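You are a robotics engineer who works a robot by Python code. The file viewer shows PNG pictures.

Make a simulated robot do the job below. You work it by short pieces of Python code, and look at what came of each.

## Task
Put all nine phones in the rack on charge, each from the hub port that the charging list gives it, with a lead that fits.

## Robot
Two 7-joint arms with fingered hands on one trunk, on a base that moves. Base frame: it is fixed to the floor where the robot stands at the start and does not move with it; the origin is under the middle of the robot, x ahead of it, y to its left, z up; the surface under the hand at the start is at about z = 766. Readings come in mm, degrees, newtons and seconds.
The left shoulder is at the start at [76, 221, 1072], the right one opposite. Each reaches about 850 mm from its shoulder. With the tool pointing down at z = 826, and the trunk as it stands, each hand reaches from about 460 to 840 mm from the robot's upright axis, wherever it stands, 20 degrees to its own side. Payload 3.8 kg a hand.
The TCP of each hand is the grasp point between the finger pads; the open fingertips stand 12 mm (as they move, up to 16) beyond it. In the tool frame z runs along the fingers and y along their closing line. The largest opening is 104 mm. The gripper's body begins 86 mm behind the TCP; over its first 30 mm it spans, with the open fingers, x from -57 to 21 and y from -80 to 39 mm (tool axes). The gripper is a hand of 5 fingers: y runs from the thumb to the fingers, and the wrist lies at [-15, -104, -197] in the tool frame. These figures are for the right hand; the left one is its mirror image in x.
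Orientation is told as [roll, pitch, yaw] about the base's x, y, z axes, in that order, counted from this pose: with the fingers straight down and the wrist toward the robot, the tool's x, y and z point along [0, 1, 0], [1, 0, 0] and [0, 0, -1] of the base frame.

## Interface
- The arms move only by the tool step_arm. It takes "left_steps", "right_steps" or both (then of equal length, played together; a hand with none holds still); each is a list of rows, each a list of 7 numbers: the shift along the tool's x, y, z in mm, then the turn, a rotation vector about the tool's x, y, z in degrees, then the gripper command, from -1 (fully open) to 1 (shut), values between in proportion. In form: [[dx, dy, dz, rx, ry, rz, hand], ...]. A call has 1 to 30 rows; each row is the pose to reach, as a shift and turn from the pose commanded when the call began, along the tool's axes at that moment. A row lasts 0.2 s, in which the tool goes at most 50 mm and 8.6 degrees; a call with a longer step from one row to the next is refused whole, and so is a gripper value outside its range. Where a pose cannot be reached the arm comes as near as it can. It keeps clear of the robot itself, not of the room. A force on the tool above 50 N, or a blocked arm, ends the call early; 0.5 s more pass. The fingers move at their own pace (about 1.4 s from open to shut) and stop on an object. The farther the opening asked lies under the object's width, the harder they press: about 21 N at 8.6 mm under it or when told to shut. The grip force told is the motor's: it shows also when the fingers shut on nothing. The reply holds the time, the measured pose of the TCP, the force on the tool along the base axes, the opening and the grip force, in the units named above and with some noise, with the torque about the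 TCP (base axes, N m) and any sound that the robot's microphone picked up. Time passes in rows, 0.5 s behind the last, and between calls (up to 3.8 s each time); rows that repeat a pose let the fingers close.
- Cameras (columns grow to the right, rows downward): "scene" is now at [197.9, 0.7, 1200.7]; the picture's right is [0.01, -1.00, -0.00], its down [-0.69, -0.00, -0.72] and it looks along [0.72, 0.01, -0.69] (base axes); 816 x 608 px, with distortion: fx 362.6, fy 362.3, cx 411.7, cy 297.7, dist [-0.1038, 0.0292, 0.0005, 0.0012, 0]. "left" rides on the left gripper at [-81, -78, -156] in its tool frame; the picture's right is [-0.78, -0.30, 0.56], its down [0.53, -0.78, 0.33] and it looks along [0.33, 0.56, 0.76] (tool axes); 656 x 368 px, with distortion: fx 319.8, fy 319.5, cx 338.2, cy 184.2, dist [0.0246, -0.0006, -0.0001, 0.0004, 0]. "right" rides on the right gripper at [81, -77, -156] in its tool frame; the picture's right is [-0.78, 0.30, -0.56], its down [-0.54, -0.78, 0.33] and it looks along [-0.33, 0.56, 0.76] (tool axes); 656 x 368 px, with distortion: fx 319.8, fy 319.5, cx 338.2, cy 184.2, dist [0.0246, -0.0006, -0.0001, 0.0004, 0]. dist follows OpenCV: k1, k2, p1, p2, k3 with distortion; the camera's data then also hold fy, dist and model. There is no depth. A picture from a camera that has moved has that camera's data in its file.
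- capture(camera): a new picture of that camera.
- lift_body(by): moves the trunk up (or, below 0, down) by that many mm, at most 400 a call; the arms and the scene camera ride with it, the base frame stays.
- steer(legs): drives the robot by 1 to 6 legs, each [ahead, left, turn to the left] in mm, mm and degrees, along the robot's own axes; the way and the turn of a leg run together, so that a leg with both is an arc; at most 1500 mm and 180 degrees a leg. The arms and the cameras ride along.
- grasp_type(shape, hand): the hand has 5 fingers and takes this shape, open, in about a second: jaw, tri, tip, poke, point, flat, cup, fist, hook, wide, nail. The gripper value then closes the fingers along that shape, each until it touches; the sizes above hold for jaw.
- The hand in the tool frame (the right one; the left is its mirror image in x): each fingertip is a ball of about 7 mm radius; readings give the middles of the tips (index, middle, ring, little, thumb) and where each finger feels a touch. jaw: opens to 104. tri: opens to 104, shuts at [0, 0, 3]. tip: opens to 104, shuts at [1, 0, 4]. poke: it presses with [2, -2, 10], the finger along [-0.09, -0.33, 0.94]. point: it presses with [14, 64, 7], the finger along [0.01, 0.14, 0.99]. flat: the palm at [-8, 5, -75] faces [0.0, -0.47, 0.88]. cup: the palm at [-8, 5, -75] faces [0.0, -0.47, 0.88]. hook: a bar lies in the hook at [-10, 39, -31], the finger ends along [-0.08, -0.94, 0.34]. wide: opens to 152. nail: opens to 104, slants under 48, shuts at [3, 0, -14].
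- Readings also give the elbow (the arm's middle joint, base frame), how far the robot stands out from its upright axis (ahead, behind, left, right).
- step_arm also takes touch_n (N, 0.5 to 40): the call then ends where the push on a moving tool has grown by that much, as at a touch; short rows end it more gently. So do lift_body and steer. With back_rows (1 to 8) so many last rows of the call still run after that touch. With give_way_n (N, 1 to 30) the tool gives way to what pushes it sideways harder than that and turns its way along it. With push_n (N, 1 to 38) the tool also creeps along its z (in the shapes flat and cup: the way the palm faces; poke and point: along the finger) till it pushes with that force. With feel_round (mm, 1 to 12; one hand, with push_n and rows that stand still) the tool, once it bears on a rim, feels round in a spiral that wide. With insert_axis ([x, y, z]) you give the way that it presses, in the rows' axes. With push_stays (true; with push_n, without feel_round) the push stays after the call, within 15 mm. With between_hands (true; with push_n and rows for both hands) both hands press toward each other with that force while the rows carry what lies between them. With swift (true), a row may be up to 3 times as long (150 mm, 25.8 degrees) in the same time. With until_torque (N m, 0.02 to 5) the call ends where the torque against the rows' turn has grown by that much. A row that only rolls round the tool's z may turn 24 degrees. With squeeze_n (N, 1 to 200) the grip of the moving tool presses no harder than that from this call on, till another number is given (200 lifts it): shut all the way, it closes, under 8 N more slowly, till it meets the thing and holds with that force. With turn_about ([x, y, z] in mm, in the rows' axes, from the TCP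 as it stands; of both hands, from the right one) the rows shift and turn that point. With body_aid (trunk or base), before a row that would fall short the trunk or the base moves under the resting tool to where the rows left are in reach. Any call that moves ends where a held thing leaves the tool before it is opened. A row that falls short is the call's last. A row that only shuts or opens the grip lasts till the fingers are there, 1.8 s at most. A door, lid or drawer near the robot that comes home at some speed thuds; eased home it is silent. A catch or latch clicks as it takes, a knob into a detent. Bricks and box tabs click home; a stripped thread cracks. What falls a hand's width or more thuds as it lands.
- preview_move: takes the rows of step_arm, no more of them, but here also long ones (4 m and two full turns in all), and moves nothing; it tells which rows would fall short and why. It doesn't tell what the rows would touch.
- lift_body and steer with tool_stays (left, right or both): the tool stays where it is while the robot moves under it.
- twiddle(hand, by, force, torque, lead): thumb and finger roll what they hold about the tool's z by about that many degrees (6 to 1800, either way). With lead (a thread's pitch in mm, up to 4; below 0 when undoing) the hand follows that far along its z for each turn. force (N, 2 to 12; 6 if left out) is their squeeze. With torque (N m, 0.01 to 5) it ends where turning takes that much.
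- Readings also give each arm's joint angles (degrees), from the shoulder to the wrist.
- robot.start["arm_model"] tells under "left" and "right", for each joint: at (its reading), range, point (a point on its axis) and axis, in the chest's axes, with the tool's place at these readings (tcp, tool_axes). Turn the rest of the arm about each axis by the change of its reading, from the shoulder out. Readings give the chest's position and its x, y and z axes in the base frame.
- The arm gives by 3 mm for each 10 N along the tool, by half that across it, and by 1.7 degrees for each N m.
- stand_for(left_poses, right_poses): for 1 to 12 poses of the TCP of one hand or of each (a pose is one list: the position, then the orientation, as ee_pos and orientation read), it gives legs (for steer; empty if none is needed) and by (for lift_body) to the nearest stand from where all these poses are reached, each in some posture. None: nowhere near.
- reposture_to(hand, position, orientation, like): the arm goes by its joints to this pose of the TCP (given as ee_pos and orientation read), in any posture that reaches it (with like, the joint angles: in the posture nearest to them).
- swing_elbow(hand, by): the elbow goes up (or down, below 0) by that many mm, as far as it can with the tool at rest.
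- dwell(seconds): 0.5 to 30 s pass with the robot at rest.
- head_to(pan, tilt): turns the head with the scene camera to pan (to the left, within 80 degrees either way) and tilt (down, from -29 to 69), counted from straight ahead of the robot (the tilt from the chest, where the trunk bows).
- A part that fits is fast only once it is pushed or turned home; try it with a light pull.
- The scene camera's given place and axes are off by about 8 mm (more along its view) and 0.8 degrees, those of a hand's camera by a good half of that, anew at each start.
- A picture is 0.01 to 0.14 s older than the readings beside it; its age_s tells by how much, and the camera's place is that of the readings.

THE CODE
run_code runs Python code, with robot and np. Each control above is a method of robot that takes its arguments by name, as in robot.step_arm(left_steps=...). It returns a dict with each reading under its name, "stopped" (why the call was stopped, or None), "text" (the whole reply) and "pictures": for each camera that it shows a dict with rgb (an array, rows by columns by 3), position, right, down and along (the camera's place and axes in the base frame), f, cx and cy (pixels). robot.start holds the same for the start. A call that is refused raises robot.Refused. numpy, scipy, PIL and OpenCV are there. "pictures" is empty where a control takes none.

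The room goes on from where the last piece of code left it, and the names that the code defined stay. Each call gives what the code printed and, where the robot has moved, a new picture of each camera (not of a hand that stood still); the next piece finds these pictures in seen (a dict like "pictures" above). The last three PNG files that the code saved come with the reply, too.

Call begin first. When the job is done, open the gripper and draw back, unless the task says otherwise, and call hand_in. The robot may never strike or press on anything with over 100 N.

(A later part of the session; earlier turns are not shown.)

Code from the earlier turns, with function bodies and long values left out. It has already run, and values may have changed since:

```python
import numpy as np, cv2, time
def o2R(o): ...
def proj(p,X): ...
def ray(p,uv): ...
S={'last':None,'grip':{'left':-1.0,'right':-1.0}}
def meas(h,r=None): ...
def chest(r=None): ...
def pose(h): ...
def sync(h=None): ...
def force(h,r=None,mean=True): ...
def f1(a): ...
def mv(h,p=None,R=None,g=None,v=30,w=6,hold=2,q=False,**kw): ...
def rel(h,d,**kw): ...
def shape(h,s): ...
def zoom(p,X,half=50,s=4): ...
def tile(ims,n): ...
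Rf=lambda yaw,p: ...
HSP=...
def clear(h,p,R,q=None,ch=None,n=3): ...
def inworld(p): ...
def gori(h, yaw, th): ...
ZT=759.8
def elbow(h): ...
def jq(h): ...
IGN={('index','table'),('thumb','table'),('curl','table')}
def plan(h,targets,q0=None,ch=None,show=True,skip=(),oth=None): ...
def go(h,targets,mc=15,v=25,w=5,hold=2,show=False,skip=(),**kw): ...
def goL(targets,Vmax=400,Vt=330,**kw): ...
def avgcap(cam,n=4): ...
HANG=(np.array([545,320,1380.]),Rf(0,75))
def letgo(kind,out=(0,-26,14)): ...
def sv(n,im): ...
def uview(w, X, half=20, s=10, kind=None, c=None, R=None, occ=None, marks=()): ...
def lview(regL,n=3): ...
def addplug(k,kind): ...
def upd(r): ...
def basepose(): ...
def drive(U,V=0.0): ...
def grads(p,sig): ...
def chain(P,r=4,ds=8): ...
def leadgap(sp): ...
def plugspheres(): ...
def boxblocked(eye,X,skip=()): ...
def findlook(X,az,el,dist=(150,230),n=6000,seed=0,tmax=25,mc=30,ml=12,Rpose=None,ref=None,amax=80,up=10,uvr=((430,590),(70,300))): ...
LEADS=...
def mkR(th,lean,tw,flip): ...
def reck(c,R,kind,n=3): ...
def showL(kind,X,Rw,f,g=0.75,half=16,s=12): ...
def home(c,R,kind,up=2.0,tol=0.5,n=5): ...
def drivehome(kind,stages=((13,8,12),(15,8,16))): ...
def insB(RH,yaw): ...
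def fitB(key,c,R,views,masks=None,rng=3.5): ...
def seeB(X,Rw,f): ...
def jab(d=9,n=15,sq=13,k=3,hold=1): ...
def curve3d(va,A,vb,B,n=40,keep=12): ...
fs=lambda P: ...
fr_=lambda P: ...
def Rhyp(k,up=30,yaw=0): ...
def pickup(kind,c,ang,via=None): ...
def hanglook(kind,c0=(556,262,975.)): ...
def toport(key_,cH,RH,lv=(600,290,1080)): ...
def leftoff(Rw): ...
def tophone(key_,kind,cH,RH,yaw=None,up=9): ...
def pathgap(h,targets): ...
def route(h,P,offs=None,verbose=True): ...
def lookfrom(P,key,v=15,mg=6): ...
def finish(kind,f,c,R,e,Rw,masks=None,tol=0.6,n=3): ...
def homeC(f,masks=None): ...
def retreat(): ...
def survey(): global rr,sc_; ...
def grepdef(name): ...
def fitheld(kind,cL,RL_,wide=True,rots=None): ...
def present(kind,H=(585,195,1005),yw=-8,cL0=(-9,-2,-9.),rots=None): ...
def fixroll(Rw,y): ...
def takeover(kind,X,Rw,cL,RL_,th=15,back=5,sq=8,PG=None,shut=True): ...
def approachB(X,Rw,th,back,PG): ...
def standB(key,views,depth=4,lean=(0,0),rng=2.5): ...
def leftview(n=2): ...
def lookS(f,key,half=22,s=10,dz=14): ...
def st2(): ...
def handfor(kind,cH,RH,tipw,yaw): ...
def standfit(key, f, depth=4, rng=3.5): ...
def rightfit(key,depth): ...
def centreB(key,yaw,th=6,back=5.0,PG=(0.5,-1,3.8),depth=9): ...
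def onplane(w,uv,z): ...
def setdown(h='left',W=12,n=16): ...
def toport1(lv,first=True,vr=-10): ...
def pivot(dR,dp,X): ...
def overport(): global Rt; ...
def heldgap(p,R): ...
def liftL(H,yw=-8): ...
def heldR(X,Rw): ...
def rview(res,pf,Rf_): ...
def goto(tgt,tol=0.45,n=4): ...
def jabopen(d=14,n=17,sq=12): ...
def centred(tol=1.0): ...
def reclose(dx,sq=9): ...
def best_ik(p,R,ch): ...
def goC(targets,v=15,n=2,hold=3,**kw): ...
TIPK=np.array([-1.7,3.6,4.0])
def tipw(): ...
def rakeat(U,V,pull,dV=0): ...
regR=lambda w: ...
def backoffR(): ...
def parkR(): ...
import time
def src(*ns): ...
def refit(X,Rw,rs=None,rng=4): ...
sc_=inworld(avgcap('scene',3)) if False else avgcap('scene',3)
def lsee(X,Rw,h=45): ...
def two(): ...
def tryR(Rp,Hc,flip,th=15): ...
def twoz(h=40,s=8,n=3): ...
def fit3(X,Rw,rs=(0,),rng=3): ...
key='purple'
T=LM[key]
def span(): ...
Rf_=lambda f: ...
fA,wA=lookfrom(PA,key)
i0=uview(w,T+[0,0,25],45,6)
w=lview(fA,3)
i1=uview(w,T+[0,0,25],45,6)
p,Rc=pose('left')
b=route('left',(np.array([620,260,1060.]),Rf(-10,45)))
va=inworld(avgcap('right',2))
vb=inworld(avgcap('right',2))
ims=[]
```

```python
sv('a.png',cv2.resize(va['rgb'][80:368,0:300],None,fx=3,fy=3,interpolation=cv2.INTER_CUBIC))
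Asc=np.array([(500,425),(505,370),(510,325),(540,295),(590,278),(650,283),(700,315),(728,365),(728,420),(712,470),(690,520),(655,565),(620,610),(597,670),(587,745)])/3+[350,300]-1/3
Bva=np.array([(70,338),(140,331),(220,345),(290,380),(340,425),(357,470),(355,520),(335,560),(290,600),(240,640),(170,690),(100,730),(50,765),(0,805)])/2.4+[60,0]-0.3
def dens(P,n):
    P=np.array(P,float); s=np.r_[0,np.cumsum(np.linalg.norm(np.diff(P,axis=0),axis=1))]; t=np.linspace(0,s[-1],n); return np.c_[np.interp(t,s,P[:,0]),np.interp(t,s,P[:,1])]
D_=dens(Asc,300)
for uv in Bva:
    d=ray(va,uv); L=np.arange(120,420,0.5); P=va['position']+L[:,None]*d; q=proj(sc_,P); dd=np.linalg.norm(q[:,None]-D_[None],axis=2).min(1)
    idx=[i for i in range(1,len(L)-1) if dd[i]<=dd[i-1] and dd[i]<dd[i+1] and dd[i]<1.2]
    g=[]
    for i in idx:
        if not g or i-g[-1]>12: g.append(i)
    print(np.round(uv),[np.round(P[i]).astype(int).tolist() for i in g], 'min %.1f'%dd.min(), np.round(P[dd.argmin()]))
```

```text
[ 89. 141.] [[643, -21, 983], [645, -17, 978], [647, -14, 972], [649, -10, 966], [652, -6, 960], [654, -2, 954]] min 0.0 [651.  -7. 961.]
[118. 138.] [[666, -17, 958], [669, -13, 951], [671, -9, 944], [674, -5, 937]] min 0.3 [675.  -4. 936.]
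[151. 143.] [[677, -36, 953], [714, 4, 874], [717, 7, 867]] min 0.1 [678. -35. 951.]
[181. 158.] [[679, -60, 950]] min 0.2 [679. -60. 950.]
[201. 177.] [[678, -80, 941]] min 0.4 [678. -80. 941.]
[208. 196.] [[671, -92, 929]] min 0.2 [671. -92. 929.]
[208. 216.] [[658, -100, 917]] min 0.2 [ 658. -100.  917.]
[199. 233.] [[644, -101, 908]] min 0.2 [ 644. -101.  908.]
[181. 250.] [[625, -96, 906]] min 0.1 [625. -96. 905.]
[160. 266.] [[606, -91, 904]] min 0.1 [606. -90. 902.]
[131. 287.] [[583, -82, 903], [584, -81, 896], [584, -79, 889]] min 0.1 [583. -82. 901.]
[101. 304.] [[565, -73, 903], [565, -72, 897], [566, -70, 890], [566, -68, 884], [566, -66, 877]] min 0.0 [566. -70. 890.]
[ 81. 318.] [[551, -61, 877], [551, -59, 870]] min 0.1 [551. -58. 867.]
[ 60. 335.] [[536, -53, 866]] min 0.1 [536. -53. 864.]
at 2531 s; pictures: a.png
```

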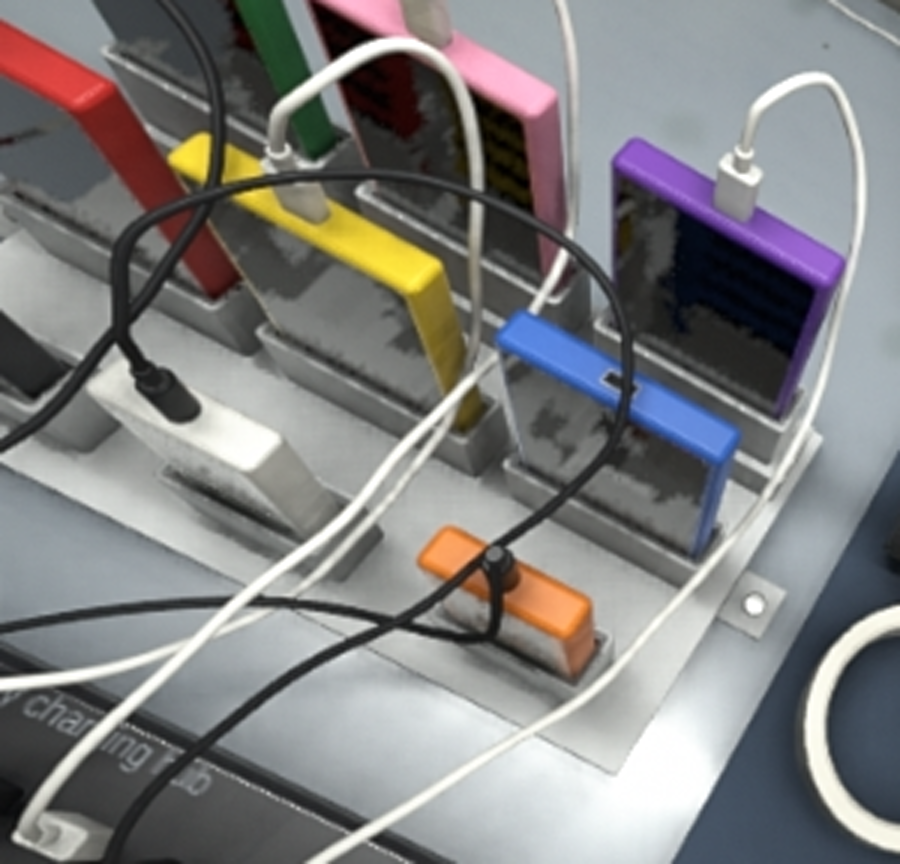

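```python
go('right',([575,-185,1000],gori('right',30,-30)),v=20,hold=3); vb=inworld(avgcap('right',2))
sv('a.png',cv2.resize(vb['rgb'][40:328,130:430],None,fx=3.5,fy=3.5,interpolation=cv2.INTER_CUBIC))
src('gori','shape'); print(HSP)
```

```text
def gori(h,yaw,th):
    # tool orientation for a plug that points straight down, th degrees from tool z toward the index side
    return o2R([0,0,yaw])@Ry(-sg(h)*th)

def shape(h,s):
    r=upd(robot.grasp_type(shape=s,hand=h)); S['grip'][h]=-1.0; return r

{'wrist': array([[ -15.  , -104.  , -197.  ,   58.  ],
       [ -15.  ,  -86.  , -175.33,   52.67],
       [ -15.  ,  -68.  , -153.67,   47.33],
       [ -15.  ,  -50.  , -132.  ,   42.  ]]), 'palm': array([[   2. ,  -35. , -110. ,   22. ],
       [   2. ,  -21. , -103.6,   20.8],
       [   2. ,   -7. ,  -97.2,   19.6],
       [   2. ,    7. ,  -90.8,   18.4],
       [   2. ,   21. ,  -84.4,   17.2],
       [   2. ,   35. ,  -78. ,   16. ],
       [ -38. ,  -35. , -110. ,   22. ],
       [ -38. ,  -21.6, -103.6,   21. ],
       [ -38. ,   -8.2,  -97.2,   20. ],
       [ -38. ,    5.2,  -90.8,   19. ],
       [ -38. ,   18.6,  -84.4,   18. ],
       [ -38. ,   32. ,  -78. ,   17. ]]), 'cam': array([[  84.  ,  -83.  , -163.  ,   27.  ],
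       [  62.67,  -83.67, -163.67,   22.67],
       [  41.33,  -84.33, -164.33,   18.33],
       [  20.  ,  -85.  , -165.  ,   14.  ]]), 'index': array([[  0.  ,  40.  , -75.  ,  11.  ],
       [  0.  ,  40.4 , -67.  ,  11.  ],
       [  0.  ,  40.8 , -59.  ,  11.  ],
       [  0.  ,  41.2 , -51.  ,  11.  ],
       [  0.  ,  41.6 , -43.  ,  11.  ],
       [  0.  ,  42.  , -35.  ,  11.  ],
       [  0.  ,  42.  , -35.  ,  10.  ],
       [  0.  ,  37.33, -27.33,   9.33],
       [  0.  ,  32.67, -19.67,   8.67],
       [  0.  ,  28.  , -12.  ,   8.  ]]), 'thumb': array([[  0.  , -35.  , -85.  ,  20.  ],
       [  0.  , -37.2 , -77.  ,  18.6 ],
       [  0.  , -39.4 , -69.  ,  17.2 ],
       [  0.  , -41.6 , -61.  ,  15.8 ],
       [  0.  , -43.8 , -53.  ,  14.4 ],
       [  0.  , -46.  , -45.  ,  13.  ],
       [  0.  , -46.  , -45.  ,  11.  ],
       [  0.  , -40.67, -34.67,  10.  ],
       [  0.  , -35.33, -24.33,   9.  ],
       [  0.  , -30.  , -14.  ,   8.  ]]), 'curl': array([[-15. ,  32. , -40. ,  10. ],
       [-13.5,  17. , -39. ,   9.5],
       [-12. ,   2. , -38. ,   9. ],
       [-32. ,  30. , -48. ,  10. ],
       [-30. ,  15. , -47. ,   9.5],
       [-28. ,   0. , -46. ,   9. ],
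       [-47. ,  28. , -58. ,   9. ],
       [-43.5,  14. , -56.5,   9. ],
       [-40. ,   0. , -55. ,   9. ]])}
at 2532 s; pictures: scene, right, a.png
```

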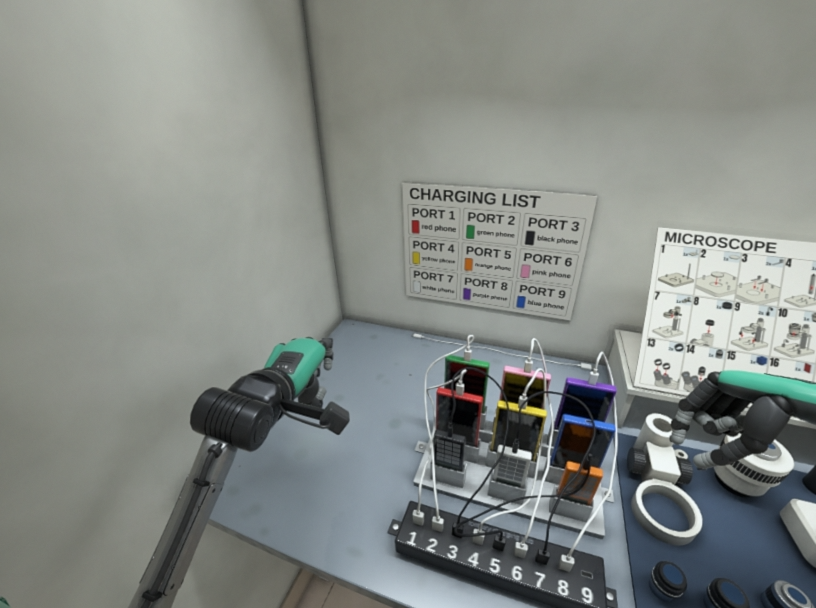

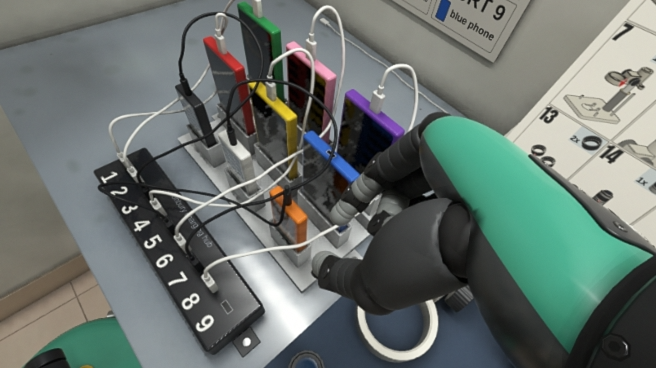

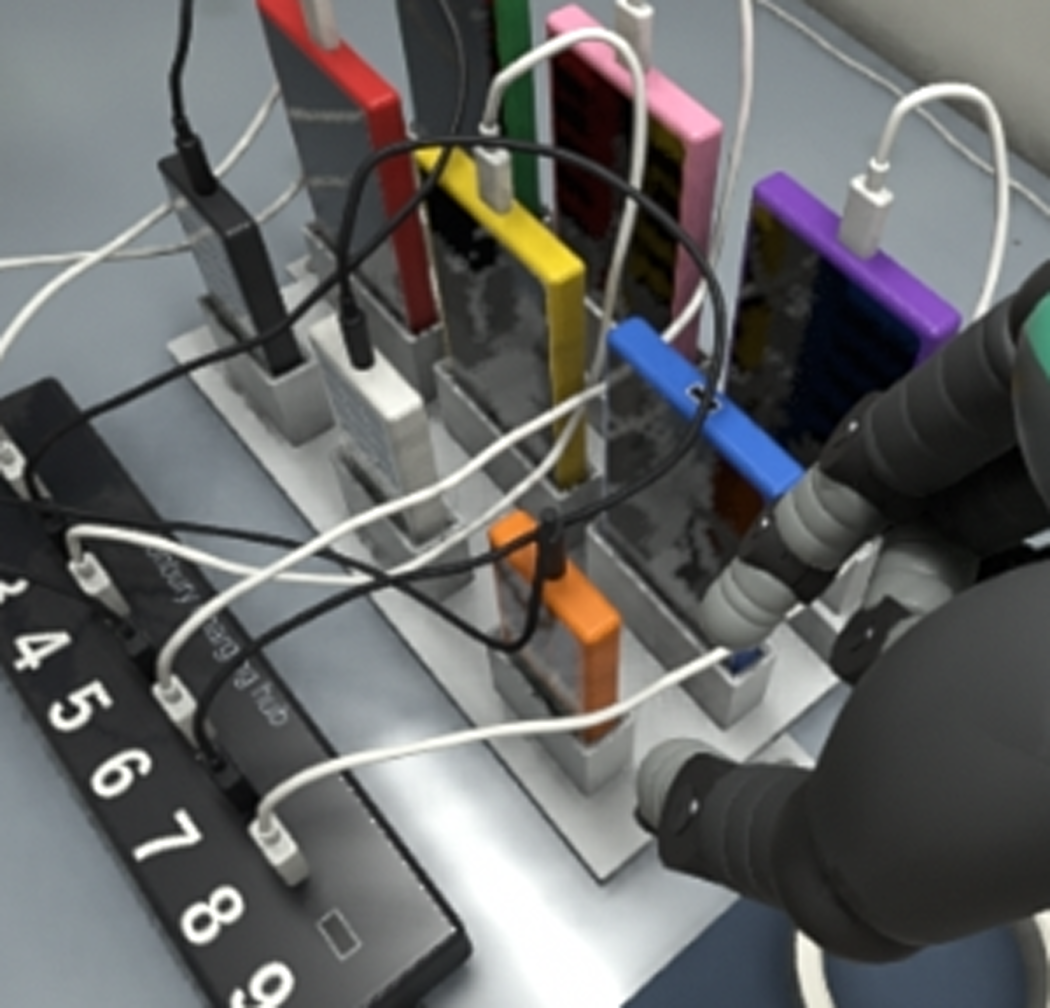

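```python
Avb=np.array([(350,310),(345,230),(358,175),(395,150),(470,140),(550,152),(620,185),(680,235),(712,290),(722,350),(710,405),(680,455),(625,495),(560,520),(490,555),(400,578),(320,605),(250,650),(205,705),(200,750)])/3.5+[130,40]-0.36
Bva=np.array([(140,365),(122,320),(122,250),(160,212),(250,183),(350,172),(450,187),(540,220),(600,275),(625,330),(630,390),(610,450),(560,498),(500,545),(430,595),(340,650),(250,710),(180,770),(125,835),(115,864)])/3+[0,80]-0.33
D_=dens(Avb,400); P7=[]
for uv in Bva:
    d=ray(va,uv); L=np.arange(120,420,0.5); P=va['position']+L[:,None]*d; q=proj(vb,P); dd=np.linalg.norm(q[:,None]-D_[None],axis=2).min(1)
    idx=[i for i in range(1,len(L)-1) if dd[i]<=dd[i-1] and dd[i]<dd[i+1] and dd[i]<1.0]; g=[]
    for i in idx:
        if not g or i-g[-1]>16: g.append(i)
    print(np.round(uv),[np.round(P[i]).astype(int).tolist() for i in g])
print(np.round(curve3d(va,Bva[:-1],vb,Avb[:-1],keep=16)).astype(int).tolist())
```

```text
[ 46. 201.] [[598, -31, 980], [600, -27, 972], [601, -21, 963], [602, -17, 955], [604, -13, 948], [605, -8, 940], [607, -3, 931], [608, 2, 921], [610, 8, 912], [612, 14, 901], [613, 18, 894]]
[ 40. 186.] [[608, -11, 962], [609, -7, 955], [610, -2, 948], [622, 34, 888], [624, 40, 880], [625, 45, 871], [627, 51, 862]]
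[ 40. 163.] [[623, 8, 952]]
[ 53. 150.] [[635, 10, 952]]
[ 83. 141.] [[652, 1, 953]]
[116. 137.] [[669, -11, 950]]
[150. 142.] [[681, -30, 945]]
[180. 153.] [[691, -50, 934]]
[200. 171.] [[703, -61, 895], [706, -59, 887], [710, -56, 879], [714, -53, 870], [718, -50, 861]]
[208. 190.] []
[210. 210.] [[632, -118, 1007], [654, -104, 946], [657, -102, 938], [660, -100, 930]]
[203. 230.] [[608, -129, 1043], [644, -104, 921]]
[186. 246.] [[594, -131, 1060], [630, -98, 904]]
[166. 261.] [[583, -130, 1070], [612, -92, 903]]
[143. 278.] [[574, -129, 1074], [594, -82, 890]]
[113. 296.] [[565, -125, 1074], [574, -72, 886]]
[ 83. 316.] [[553, -62, 882]]
[ 60. 336.] [[536, -56, 872]]
[ 41. 358.] [[518, -52, 857]]
[ 38. 368.] [[513, -56, 861]]
[[613, 15, 904], [622, 5, 952], [637, 7, 953], [657, -3, 952], [668, -14, 951], [682, -34, 944], [692, -56, 924], [686, -75, 918], [655, -100, 928], [639, -101, 914], [614, -92, 902], [591, -81, 890], [576, -73, 887], [555, -64, 883], [541, -59, 876], [518, -47, 846]]
at 2532 s; pictures: none, as the robot has not moved
```

```python
LEADS['l7']=np.array([[608,5,915],[622,5,950],[637,7,953],[657,-3,952],[668,-14,951],[682,-34,944],[690,-56,934],[678,-85,930],[660,-100,927],[641,-102,915],[630,-98,906],[612,-92,902],[591,-81,890],[555,-64,883],[536,-56,872],[516,-53,850],[507,-53,827]],float)
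shape('right','poke'); print(S['last']['right_fingertips'])
RkR=o2R([0,-20,0]); TK=np.array(S['last']['right_fingertips'][0],float)
def ptip(): p,R=meas('right'); return p+R@TK
go('right',(np.array([636,-123,960.])-RkR@TK,RkR),v=15,hold=3); print(f1(ptip()))
sv('a.png',zoom(avgcap('scene',2),np.array([640,-100,930.]),70,5))
```

```text
[[1.3, 4.4, 4.2], [-8.6, -2.8, -42.0], [-25.1, -7.7, -51.2], [-37.6, -9.6, -57.2], [10.4, 1.3, -39.7]]
[633.2 -122.6 960.8]
at 2536 s; pictures: scene, right, a.png
```

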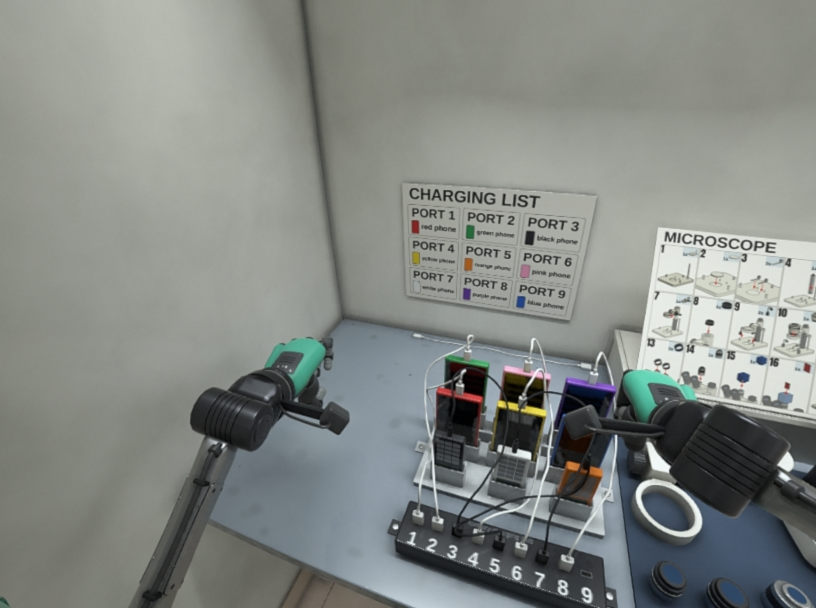

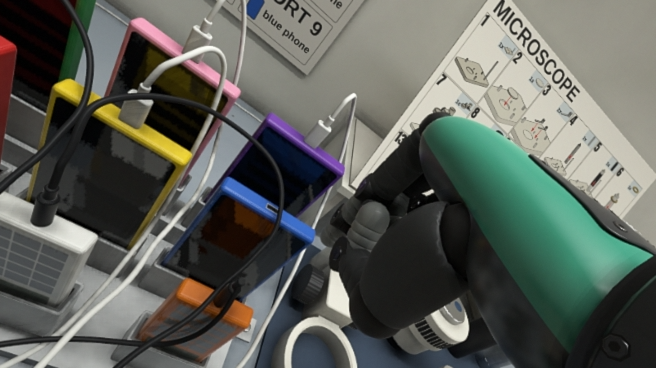

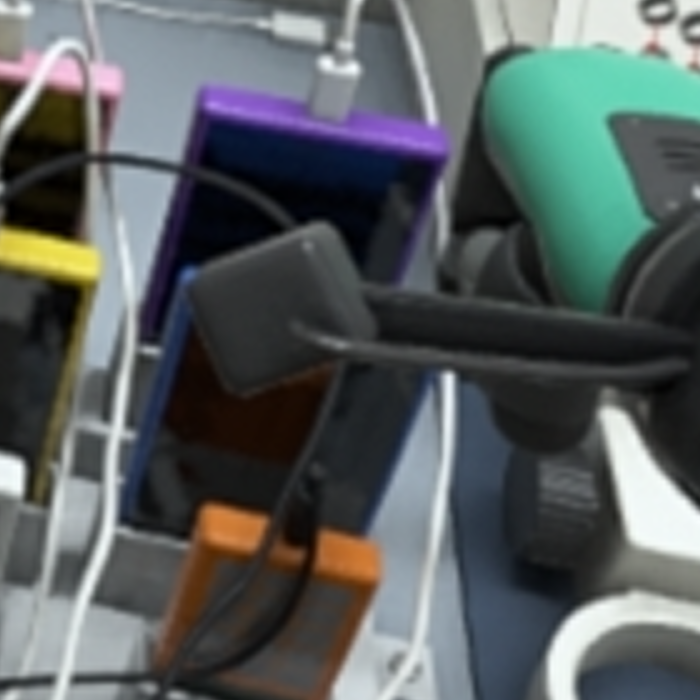

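```python
def pto(P,v=5,tn=2.5,hold=2):
    r=mv('right',np.array(P,float)-RkR@TK,RkR,v=v,hold=hold,q=True,touch_n=tn); print(f1(ptip()),S['last'].get('right_touch'),f1(force('right')),r['stopped'] or ''); return r
r=pto([637,-121,907]); i0=avgcap('right',1)['rgb']
if not r['stopped']: r=pto([637,-75,907],v=4)
i1=avgcap('right',1)['rgb']
sv('a.png',tile([cv2.resize(i[60:368,60:460],None,fx=2.2,fy=2.2,interpolation=cv2.INTER_CUBIC) for i in (i0,i1)],2))
```

```text
[637.4 -118.8 905.2] None [0.3 0.2 -0.3] 
[637.2 -76.1 906.5] None [0.3 0.0 -0.0]
at 2542 s; pictures: scene, right, a.png
```

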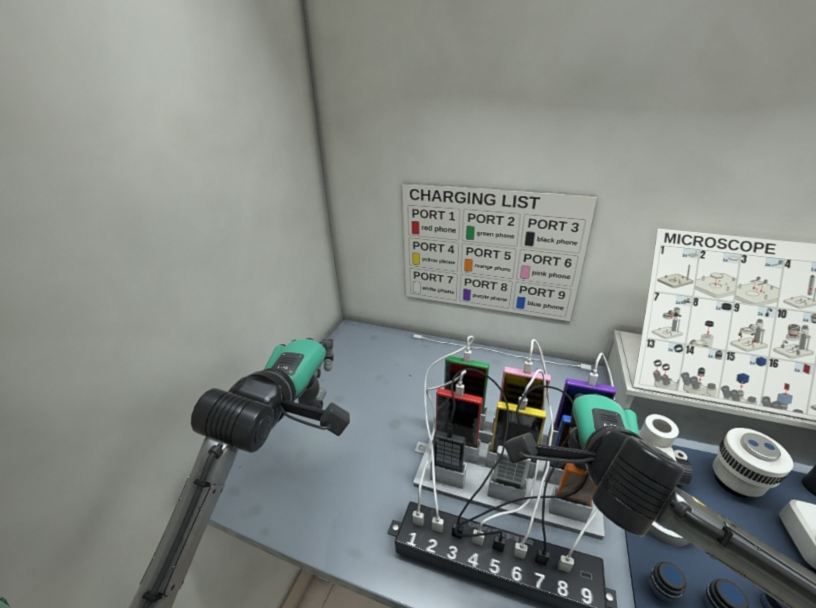

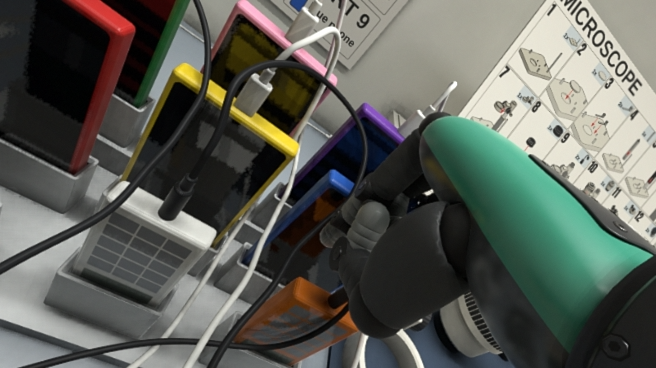

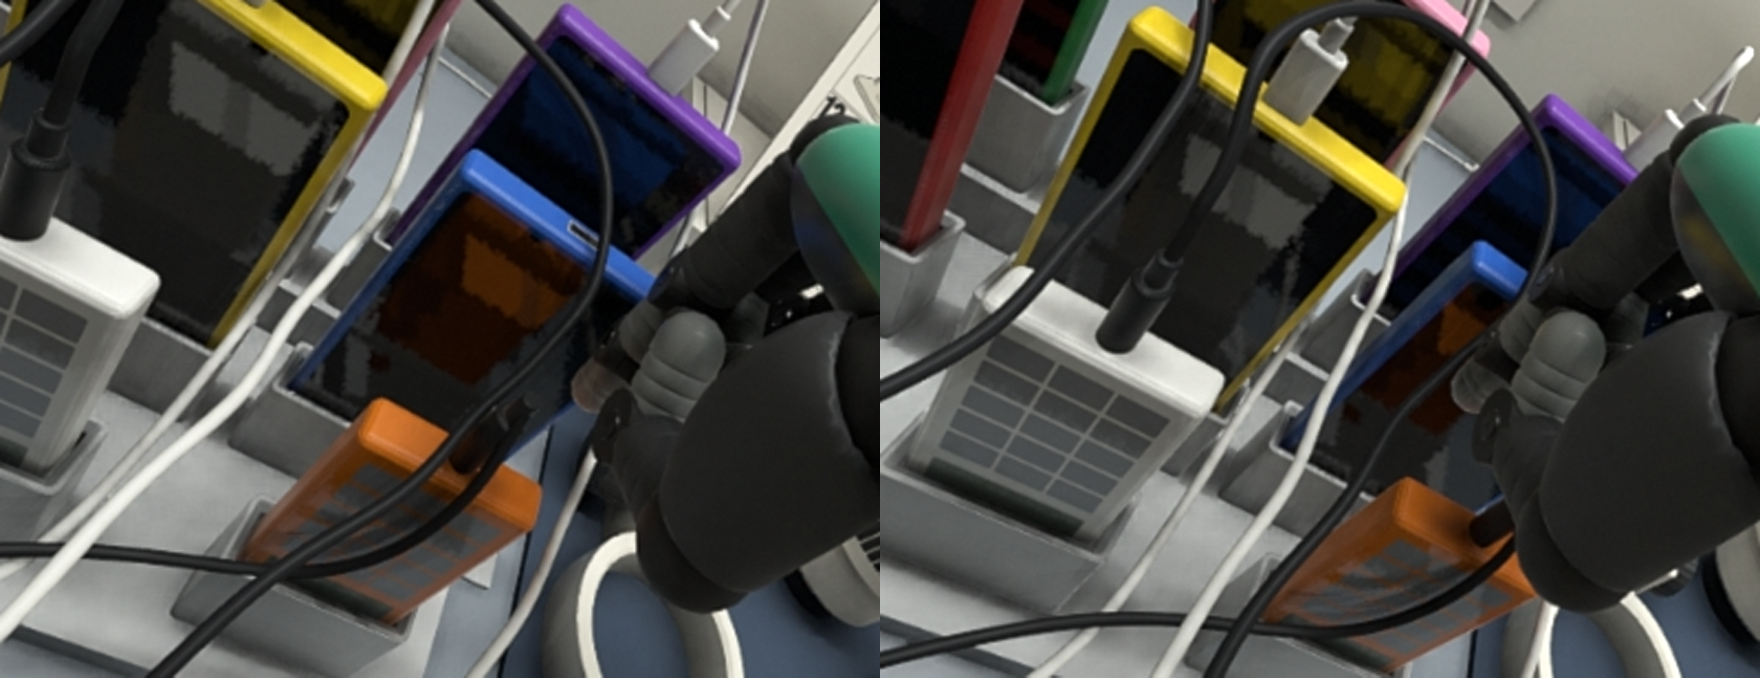

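```python
r=pto([637,-55,905],v=4); i0=avgcap('right',1)['rgb']
if not r['stopped']: r=pto([637,-42,903],v=4)
i1=avgcap('right',1)['rgb']
sv('a.png',tile([cv2.resize(i[0:308,100:500],None,fx=2.2,fy=2.2,interpolation=cv2.INTER_CUBIC) for i in (i0,i1)],2))
```

```text
[636.7 -55.2 904.0] None [-0.5 0.0 0.1] 
[636.3 -42.6 903.4] None [0.2 -0.3 -0.3]
at 2545 s; pictures: scene, right, a.png
```

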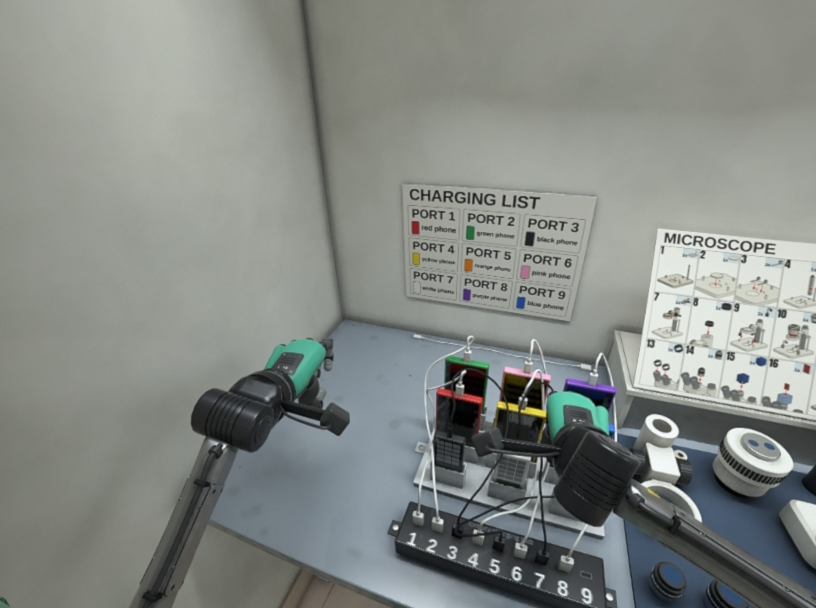

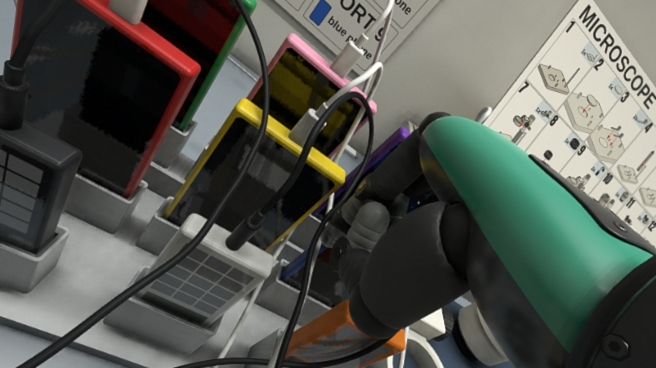

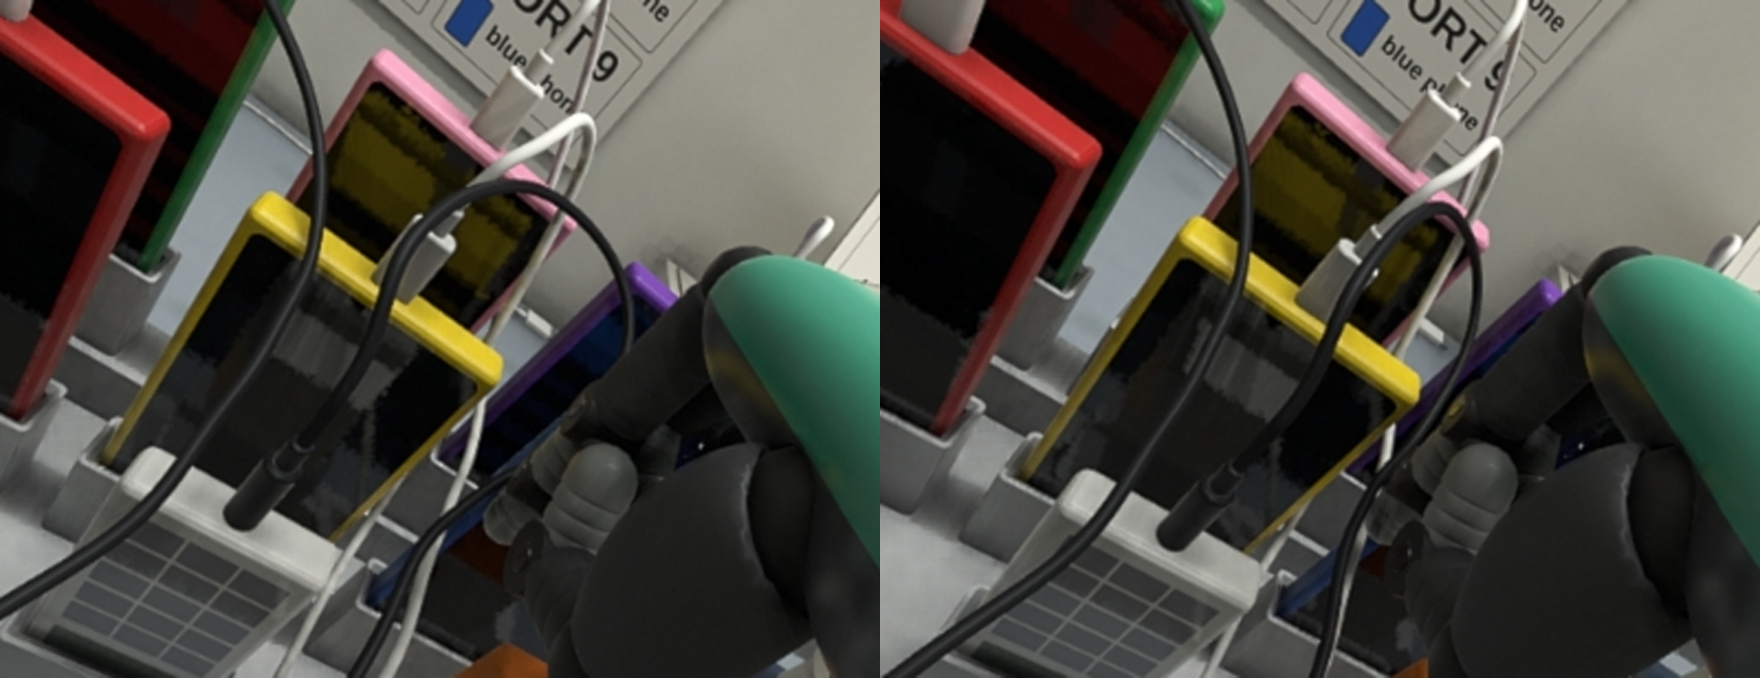

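```python
r=pto([637,-68,905],v=5); r=pto([634,-90,965],v=8)
go('right',([640,-190,1040],gori('right',5,-15)),v=20,hold=3); va=inworld(avgcap('right',2))
go('right',([575,-185,1000],gori('right',30,-30)),v=20,hold=3); vb=inworld(avgcap('right',2))
sv('a.png',tile([cv2.resize(va['rgb'][80:368,0:300],None,fx=3,fy=3,interpolation=cv2.INTER_CUBIC),cv2.resize(vb['rgb'][40:328,130:430],None,fx=3,fy=3,interpolation=cv2.INTER_CUBIC)],2))
```

```text
[636.6 -68.1 905.0] None [0.2 0.1 0.1] 
[633.4 -90.1 965.0] None [0.2 0.3 0.5]
at 2554 s; pictures: scene, right, a.png
```

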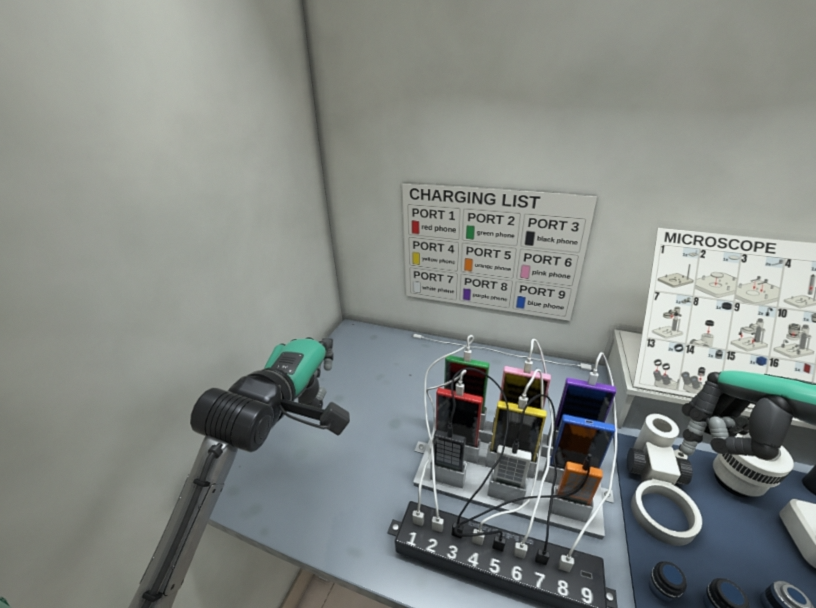

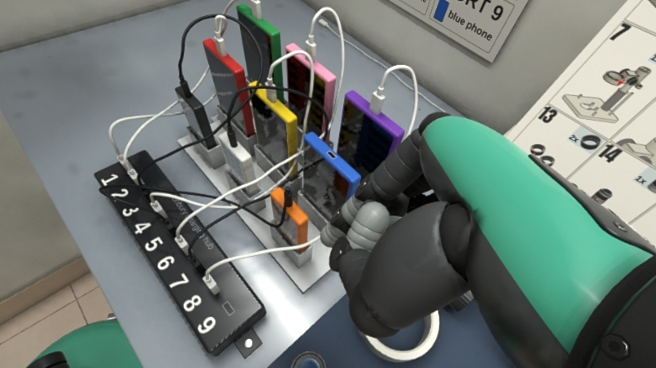

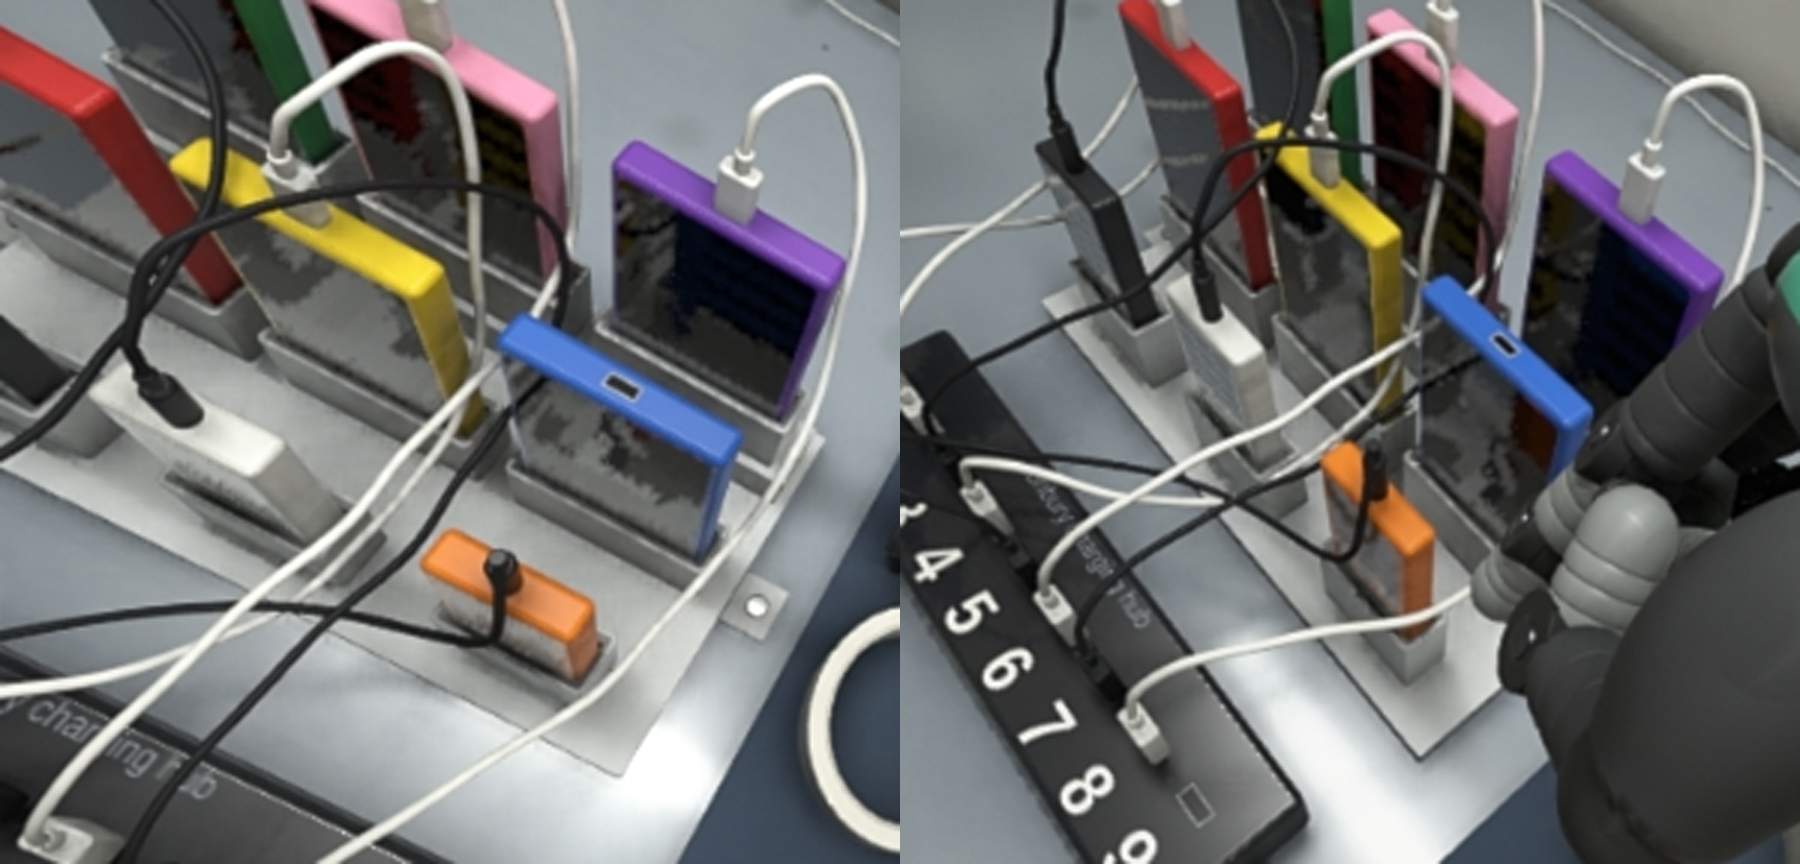

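```python
LEADS['l7']=np.array([[608,5,915],[622,5,948],[640,3,950],[660,-8,946],[682,-28,935],[692,-46,918],[682,-54,897],[660,-55,885],[630,-58,875],[590,-60,868],[550,-56,862],[520,-53,850],[507,-53,827]],float)
go('right',([500,-200,1110],gori('right',20,-20)),v=25,hold=0)
shape('right','tip'); mv('right',g=0.3,hold=2,q=True,squeeze_n=200)
go('right',([420,-250,1190],gori('right',10,-20)),v=25)
goL(([660,340,1070],o2R([0,-35,5])),v=20)
print(elbow('left'),np.round(jq('left')),elbow('right'),S['last']['trunk travel left (down, up)'],basepose(),chest()[0],S['last']['stands out'])
print(HANG, TIPK)
```

```text
[222.21 340.17 948.1 ] [ 18.  23.  12. 123.  19. -66.   7.] [  48.6  -491.07 1284.8 ] [-276.0, 180.0] (array([103.23,  -6.15,   0.  ]), -0.09999999999999964) [  97.31   -2.83 1203.8 ] [592.0, 392.0, 403.0, 566.0]
(array([ 545.,  320., 1380.]), array([[ 0.  ,  0.26,  0.97],
       [ 1.  ,  0.  ,  0.  ],
       [ 0.  ,  0.97, -0.26]])) [-1.7  3.6  4. ]
at 2563 s; pictures: scene, right, left
```

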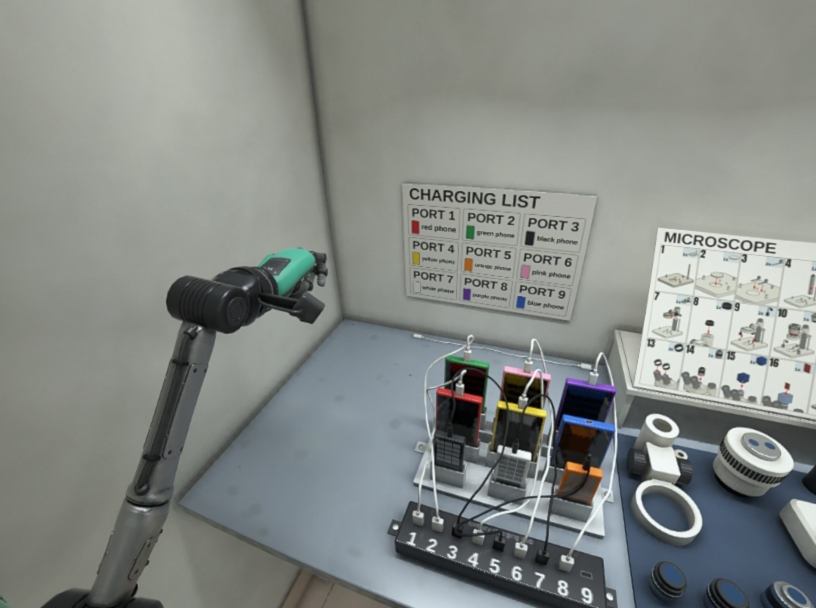

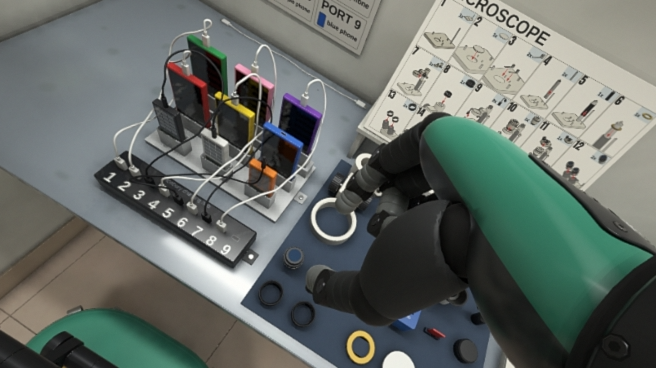

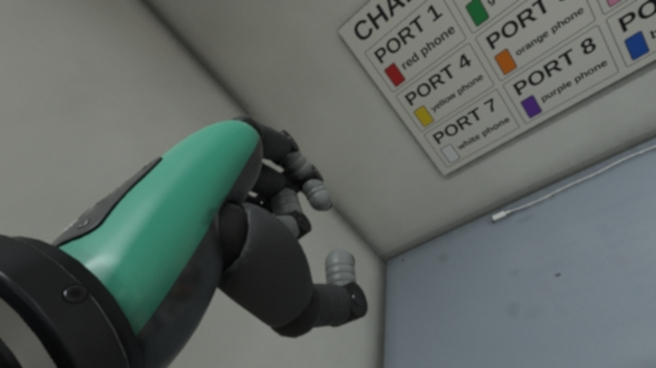

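```python
r=upd(robot.lift_body(by=-120.)); sync(); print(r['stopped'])
print(f1(pose('left')[0]),f1(elbow('left')),np.round(jq('left')),f1(pose('right')[0]),f1(elbow('right')),chest()[0],S['last']['stands out'])
print(clear('left',*pose('left'),jq('left'),n=4),clear('right',*pose('right'),jq('right'),n=3))
src('sync','clear')
```

```text
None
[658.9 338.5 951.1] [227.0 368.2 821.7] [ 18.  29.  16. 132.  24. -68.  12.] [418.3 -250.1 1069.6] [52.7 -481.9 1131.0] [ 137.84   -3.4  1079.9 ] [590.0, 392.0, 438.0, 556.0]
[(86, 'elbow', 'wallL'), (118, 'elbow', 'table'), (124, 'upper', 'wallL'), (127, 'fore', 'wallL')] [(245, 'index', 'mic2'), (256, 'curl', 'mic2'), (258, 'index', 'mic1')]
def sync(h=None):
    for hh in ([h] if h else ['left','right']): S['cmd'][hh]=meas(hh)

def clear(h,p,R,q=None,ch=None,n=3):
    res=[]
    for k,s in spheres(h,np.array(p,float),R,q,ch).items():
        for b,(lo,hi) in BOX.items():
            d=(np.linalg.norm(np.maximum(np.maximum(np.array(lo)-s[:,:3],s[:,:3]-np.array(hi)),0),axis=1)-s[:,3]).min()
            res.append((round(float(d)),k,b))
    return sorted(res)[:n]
at 2565 s; pictures: scene, right, left
```

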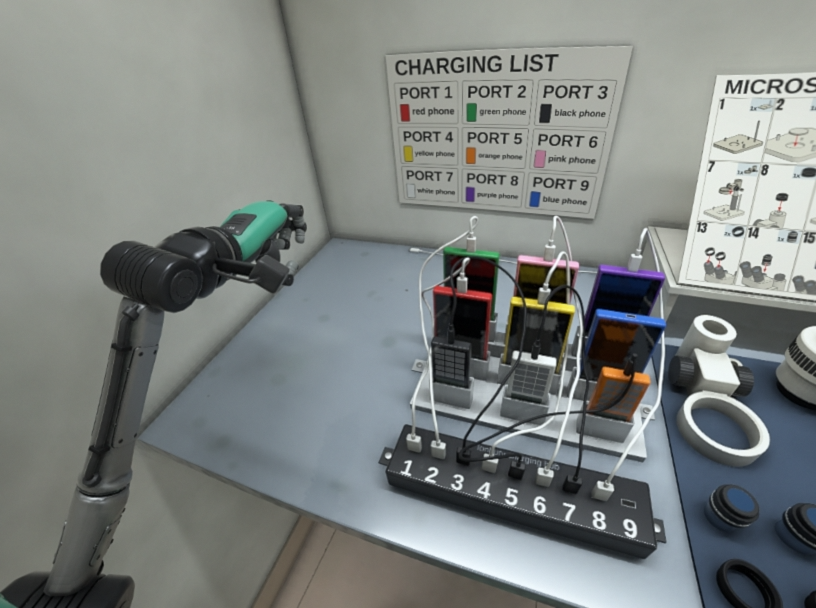

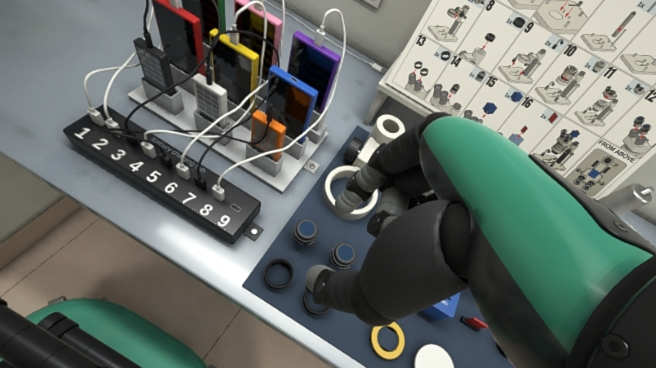

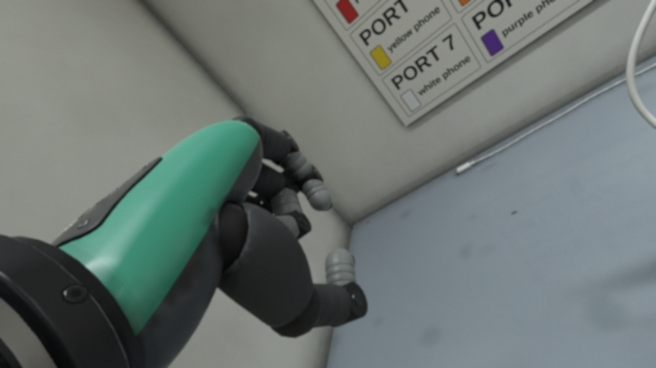

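```python
R_=pose('left')[1]
plan('left',[([760,330,1020],R_)])
goC((np.array([760,330,1020.]),R_),v=15)
print(np.round(jq('left')))
```

```text
[760.0 330.0 1020.0] q [ 47  31   1 111  21 -71  13] e0/0 el [340 368 879] elbow-table:54 elbow-wallL:79 upper-table:92 
L p [761.8 332.0 1015.8] o [0.1 -35.1 4.8] F [0.3 -0.3 0.1] gap 26.8 gf 0.1 {"left joints allow a turn about the tool's z of": [190.0, -200.0]} 
   err 5.0 mm 0.1 deg
elbow [340.9 366.2 878.8] [(54, 'elbow', 'table'), (84, 'elbow', 'wallL')]
[ 47.  30.   1. 110.  21. -71.  13.]
at 2568 s; pictures: scene, left
```

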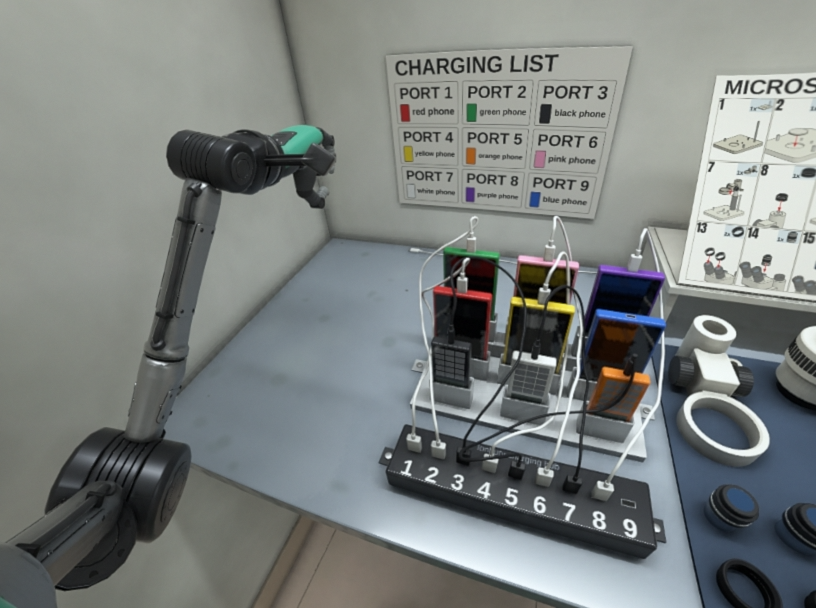

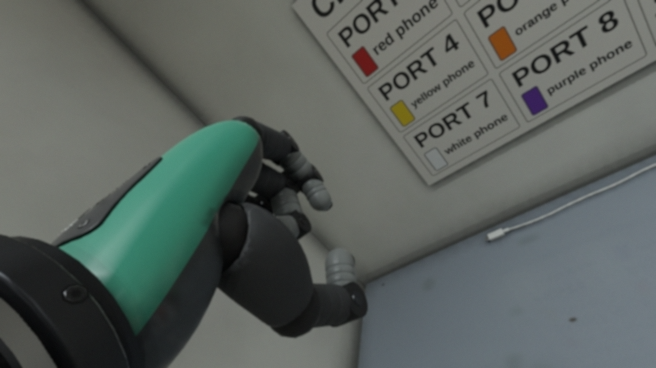

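```python
drive(215)
print(f1(pose('left')[0]),f1(elbow('left')),f1(pose('right')[0]))
Rk=o2R([0,-30,0])
plan('left',[([900,330,940],Rk),([950,275,830],Rk),(np.array([1012,262,ZT+8])-Rk@TIPK,Rk)])
print(IGN)
```

```text
base [216.9 3.2] 0.2 
[873.9 339.3 1016.0] [453.2 375.0 876.6] [529.9 -243.1 1069.1]
[900.0 330.0 940.0] q [ 44  29  -1 102  25 -64   7] e0/0 el [445 368 865] elbow-table:16 upper-table:54 fore-table:57 
[950.0 275.0 830.0] q [ 43  20  -9  87  14 -47  10] e0/0 el [451 320 843] elbow-table:-6 upper-table:32 fore-table:35 
[1006.9 263.7 769.5] q [ 52  14 -12  63  12 -32   7] e0/0 el [490 291 865] index-wallB:-9 elbow-table:-3 curl-wallB:3 
{('thumb', 'table'), ('curl', 'table'), ('index', 'table')}
at 2570 s; pictures: scene, right, left
```

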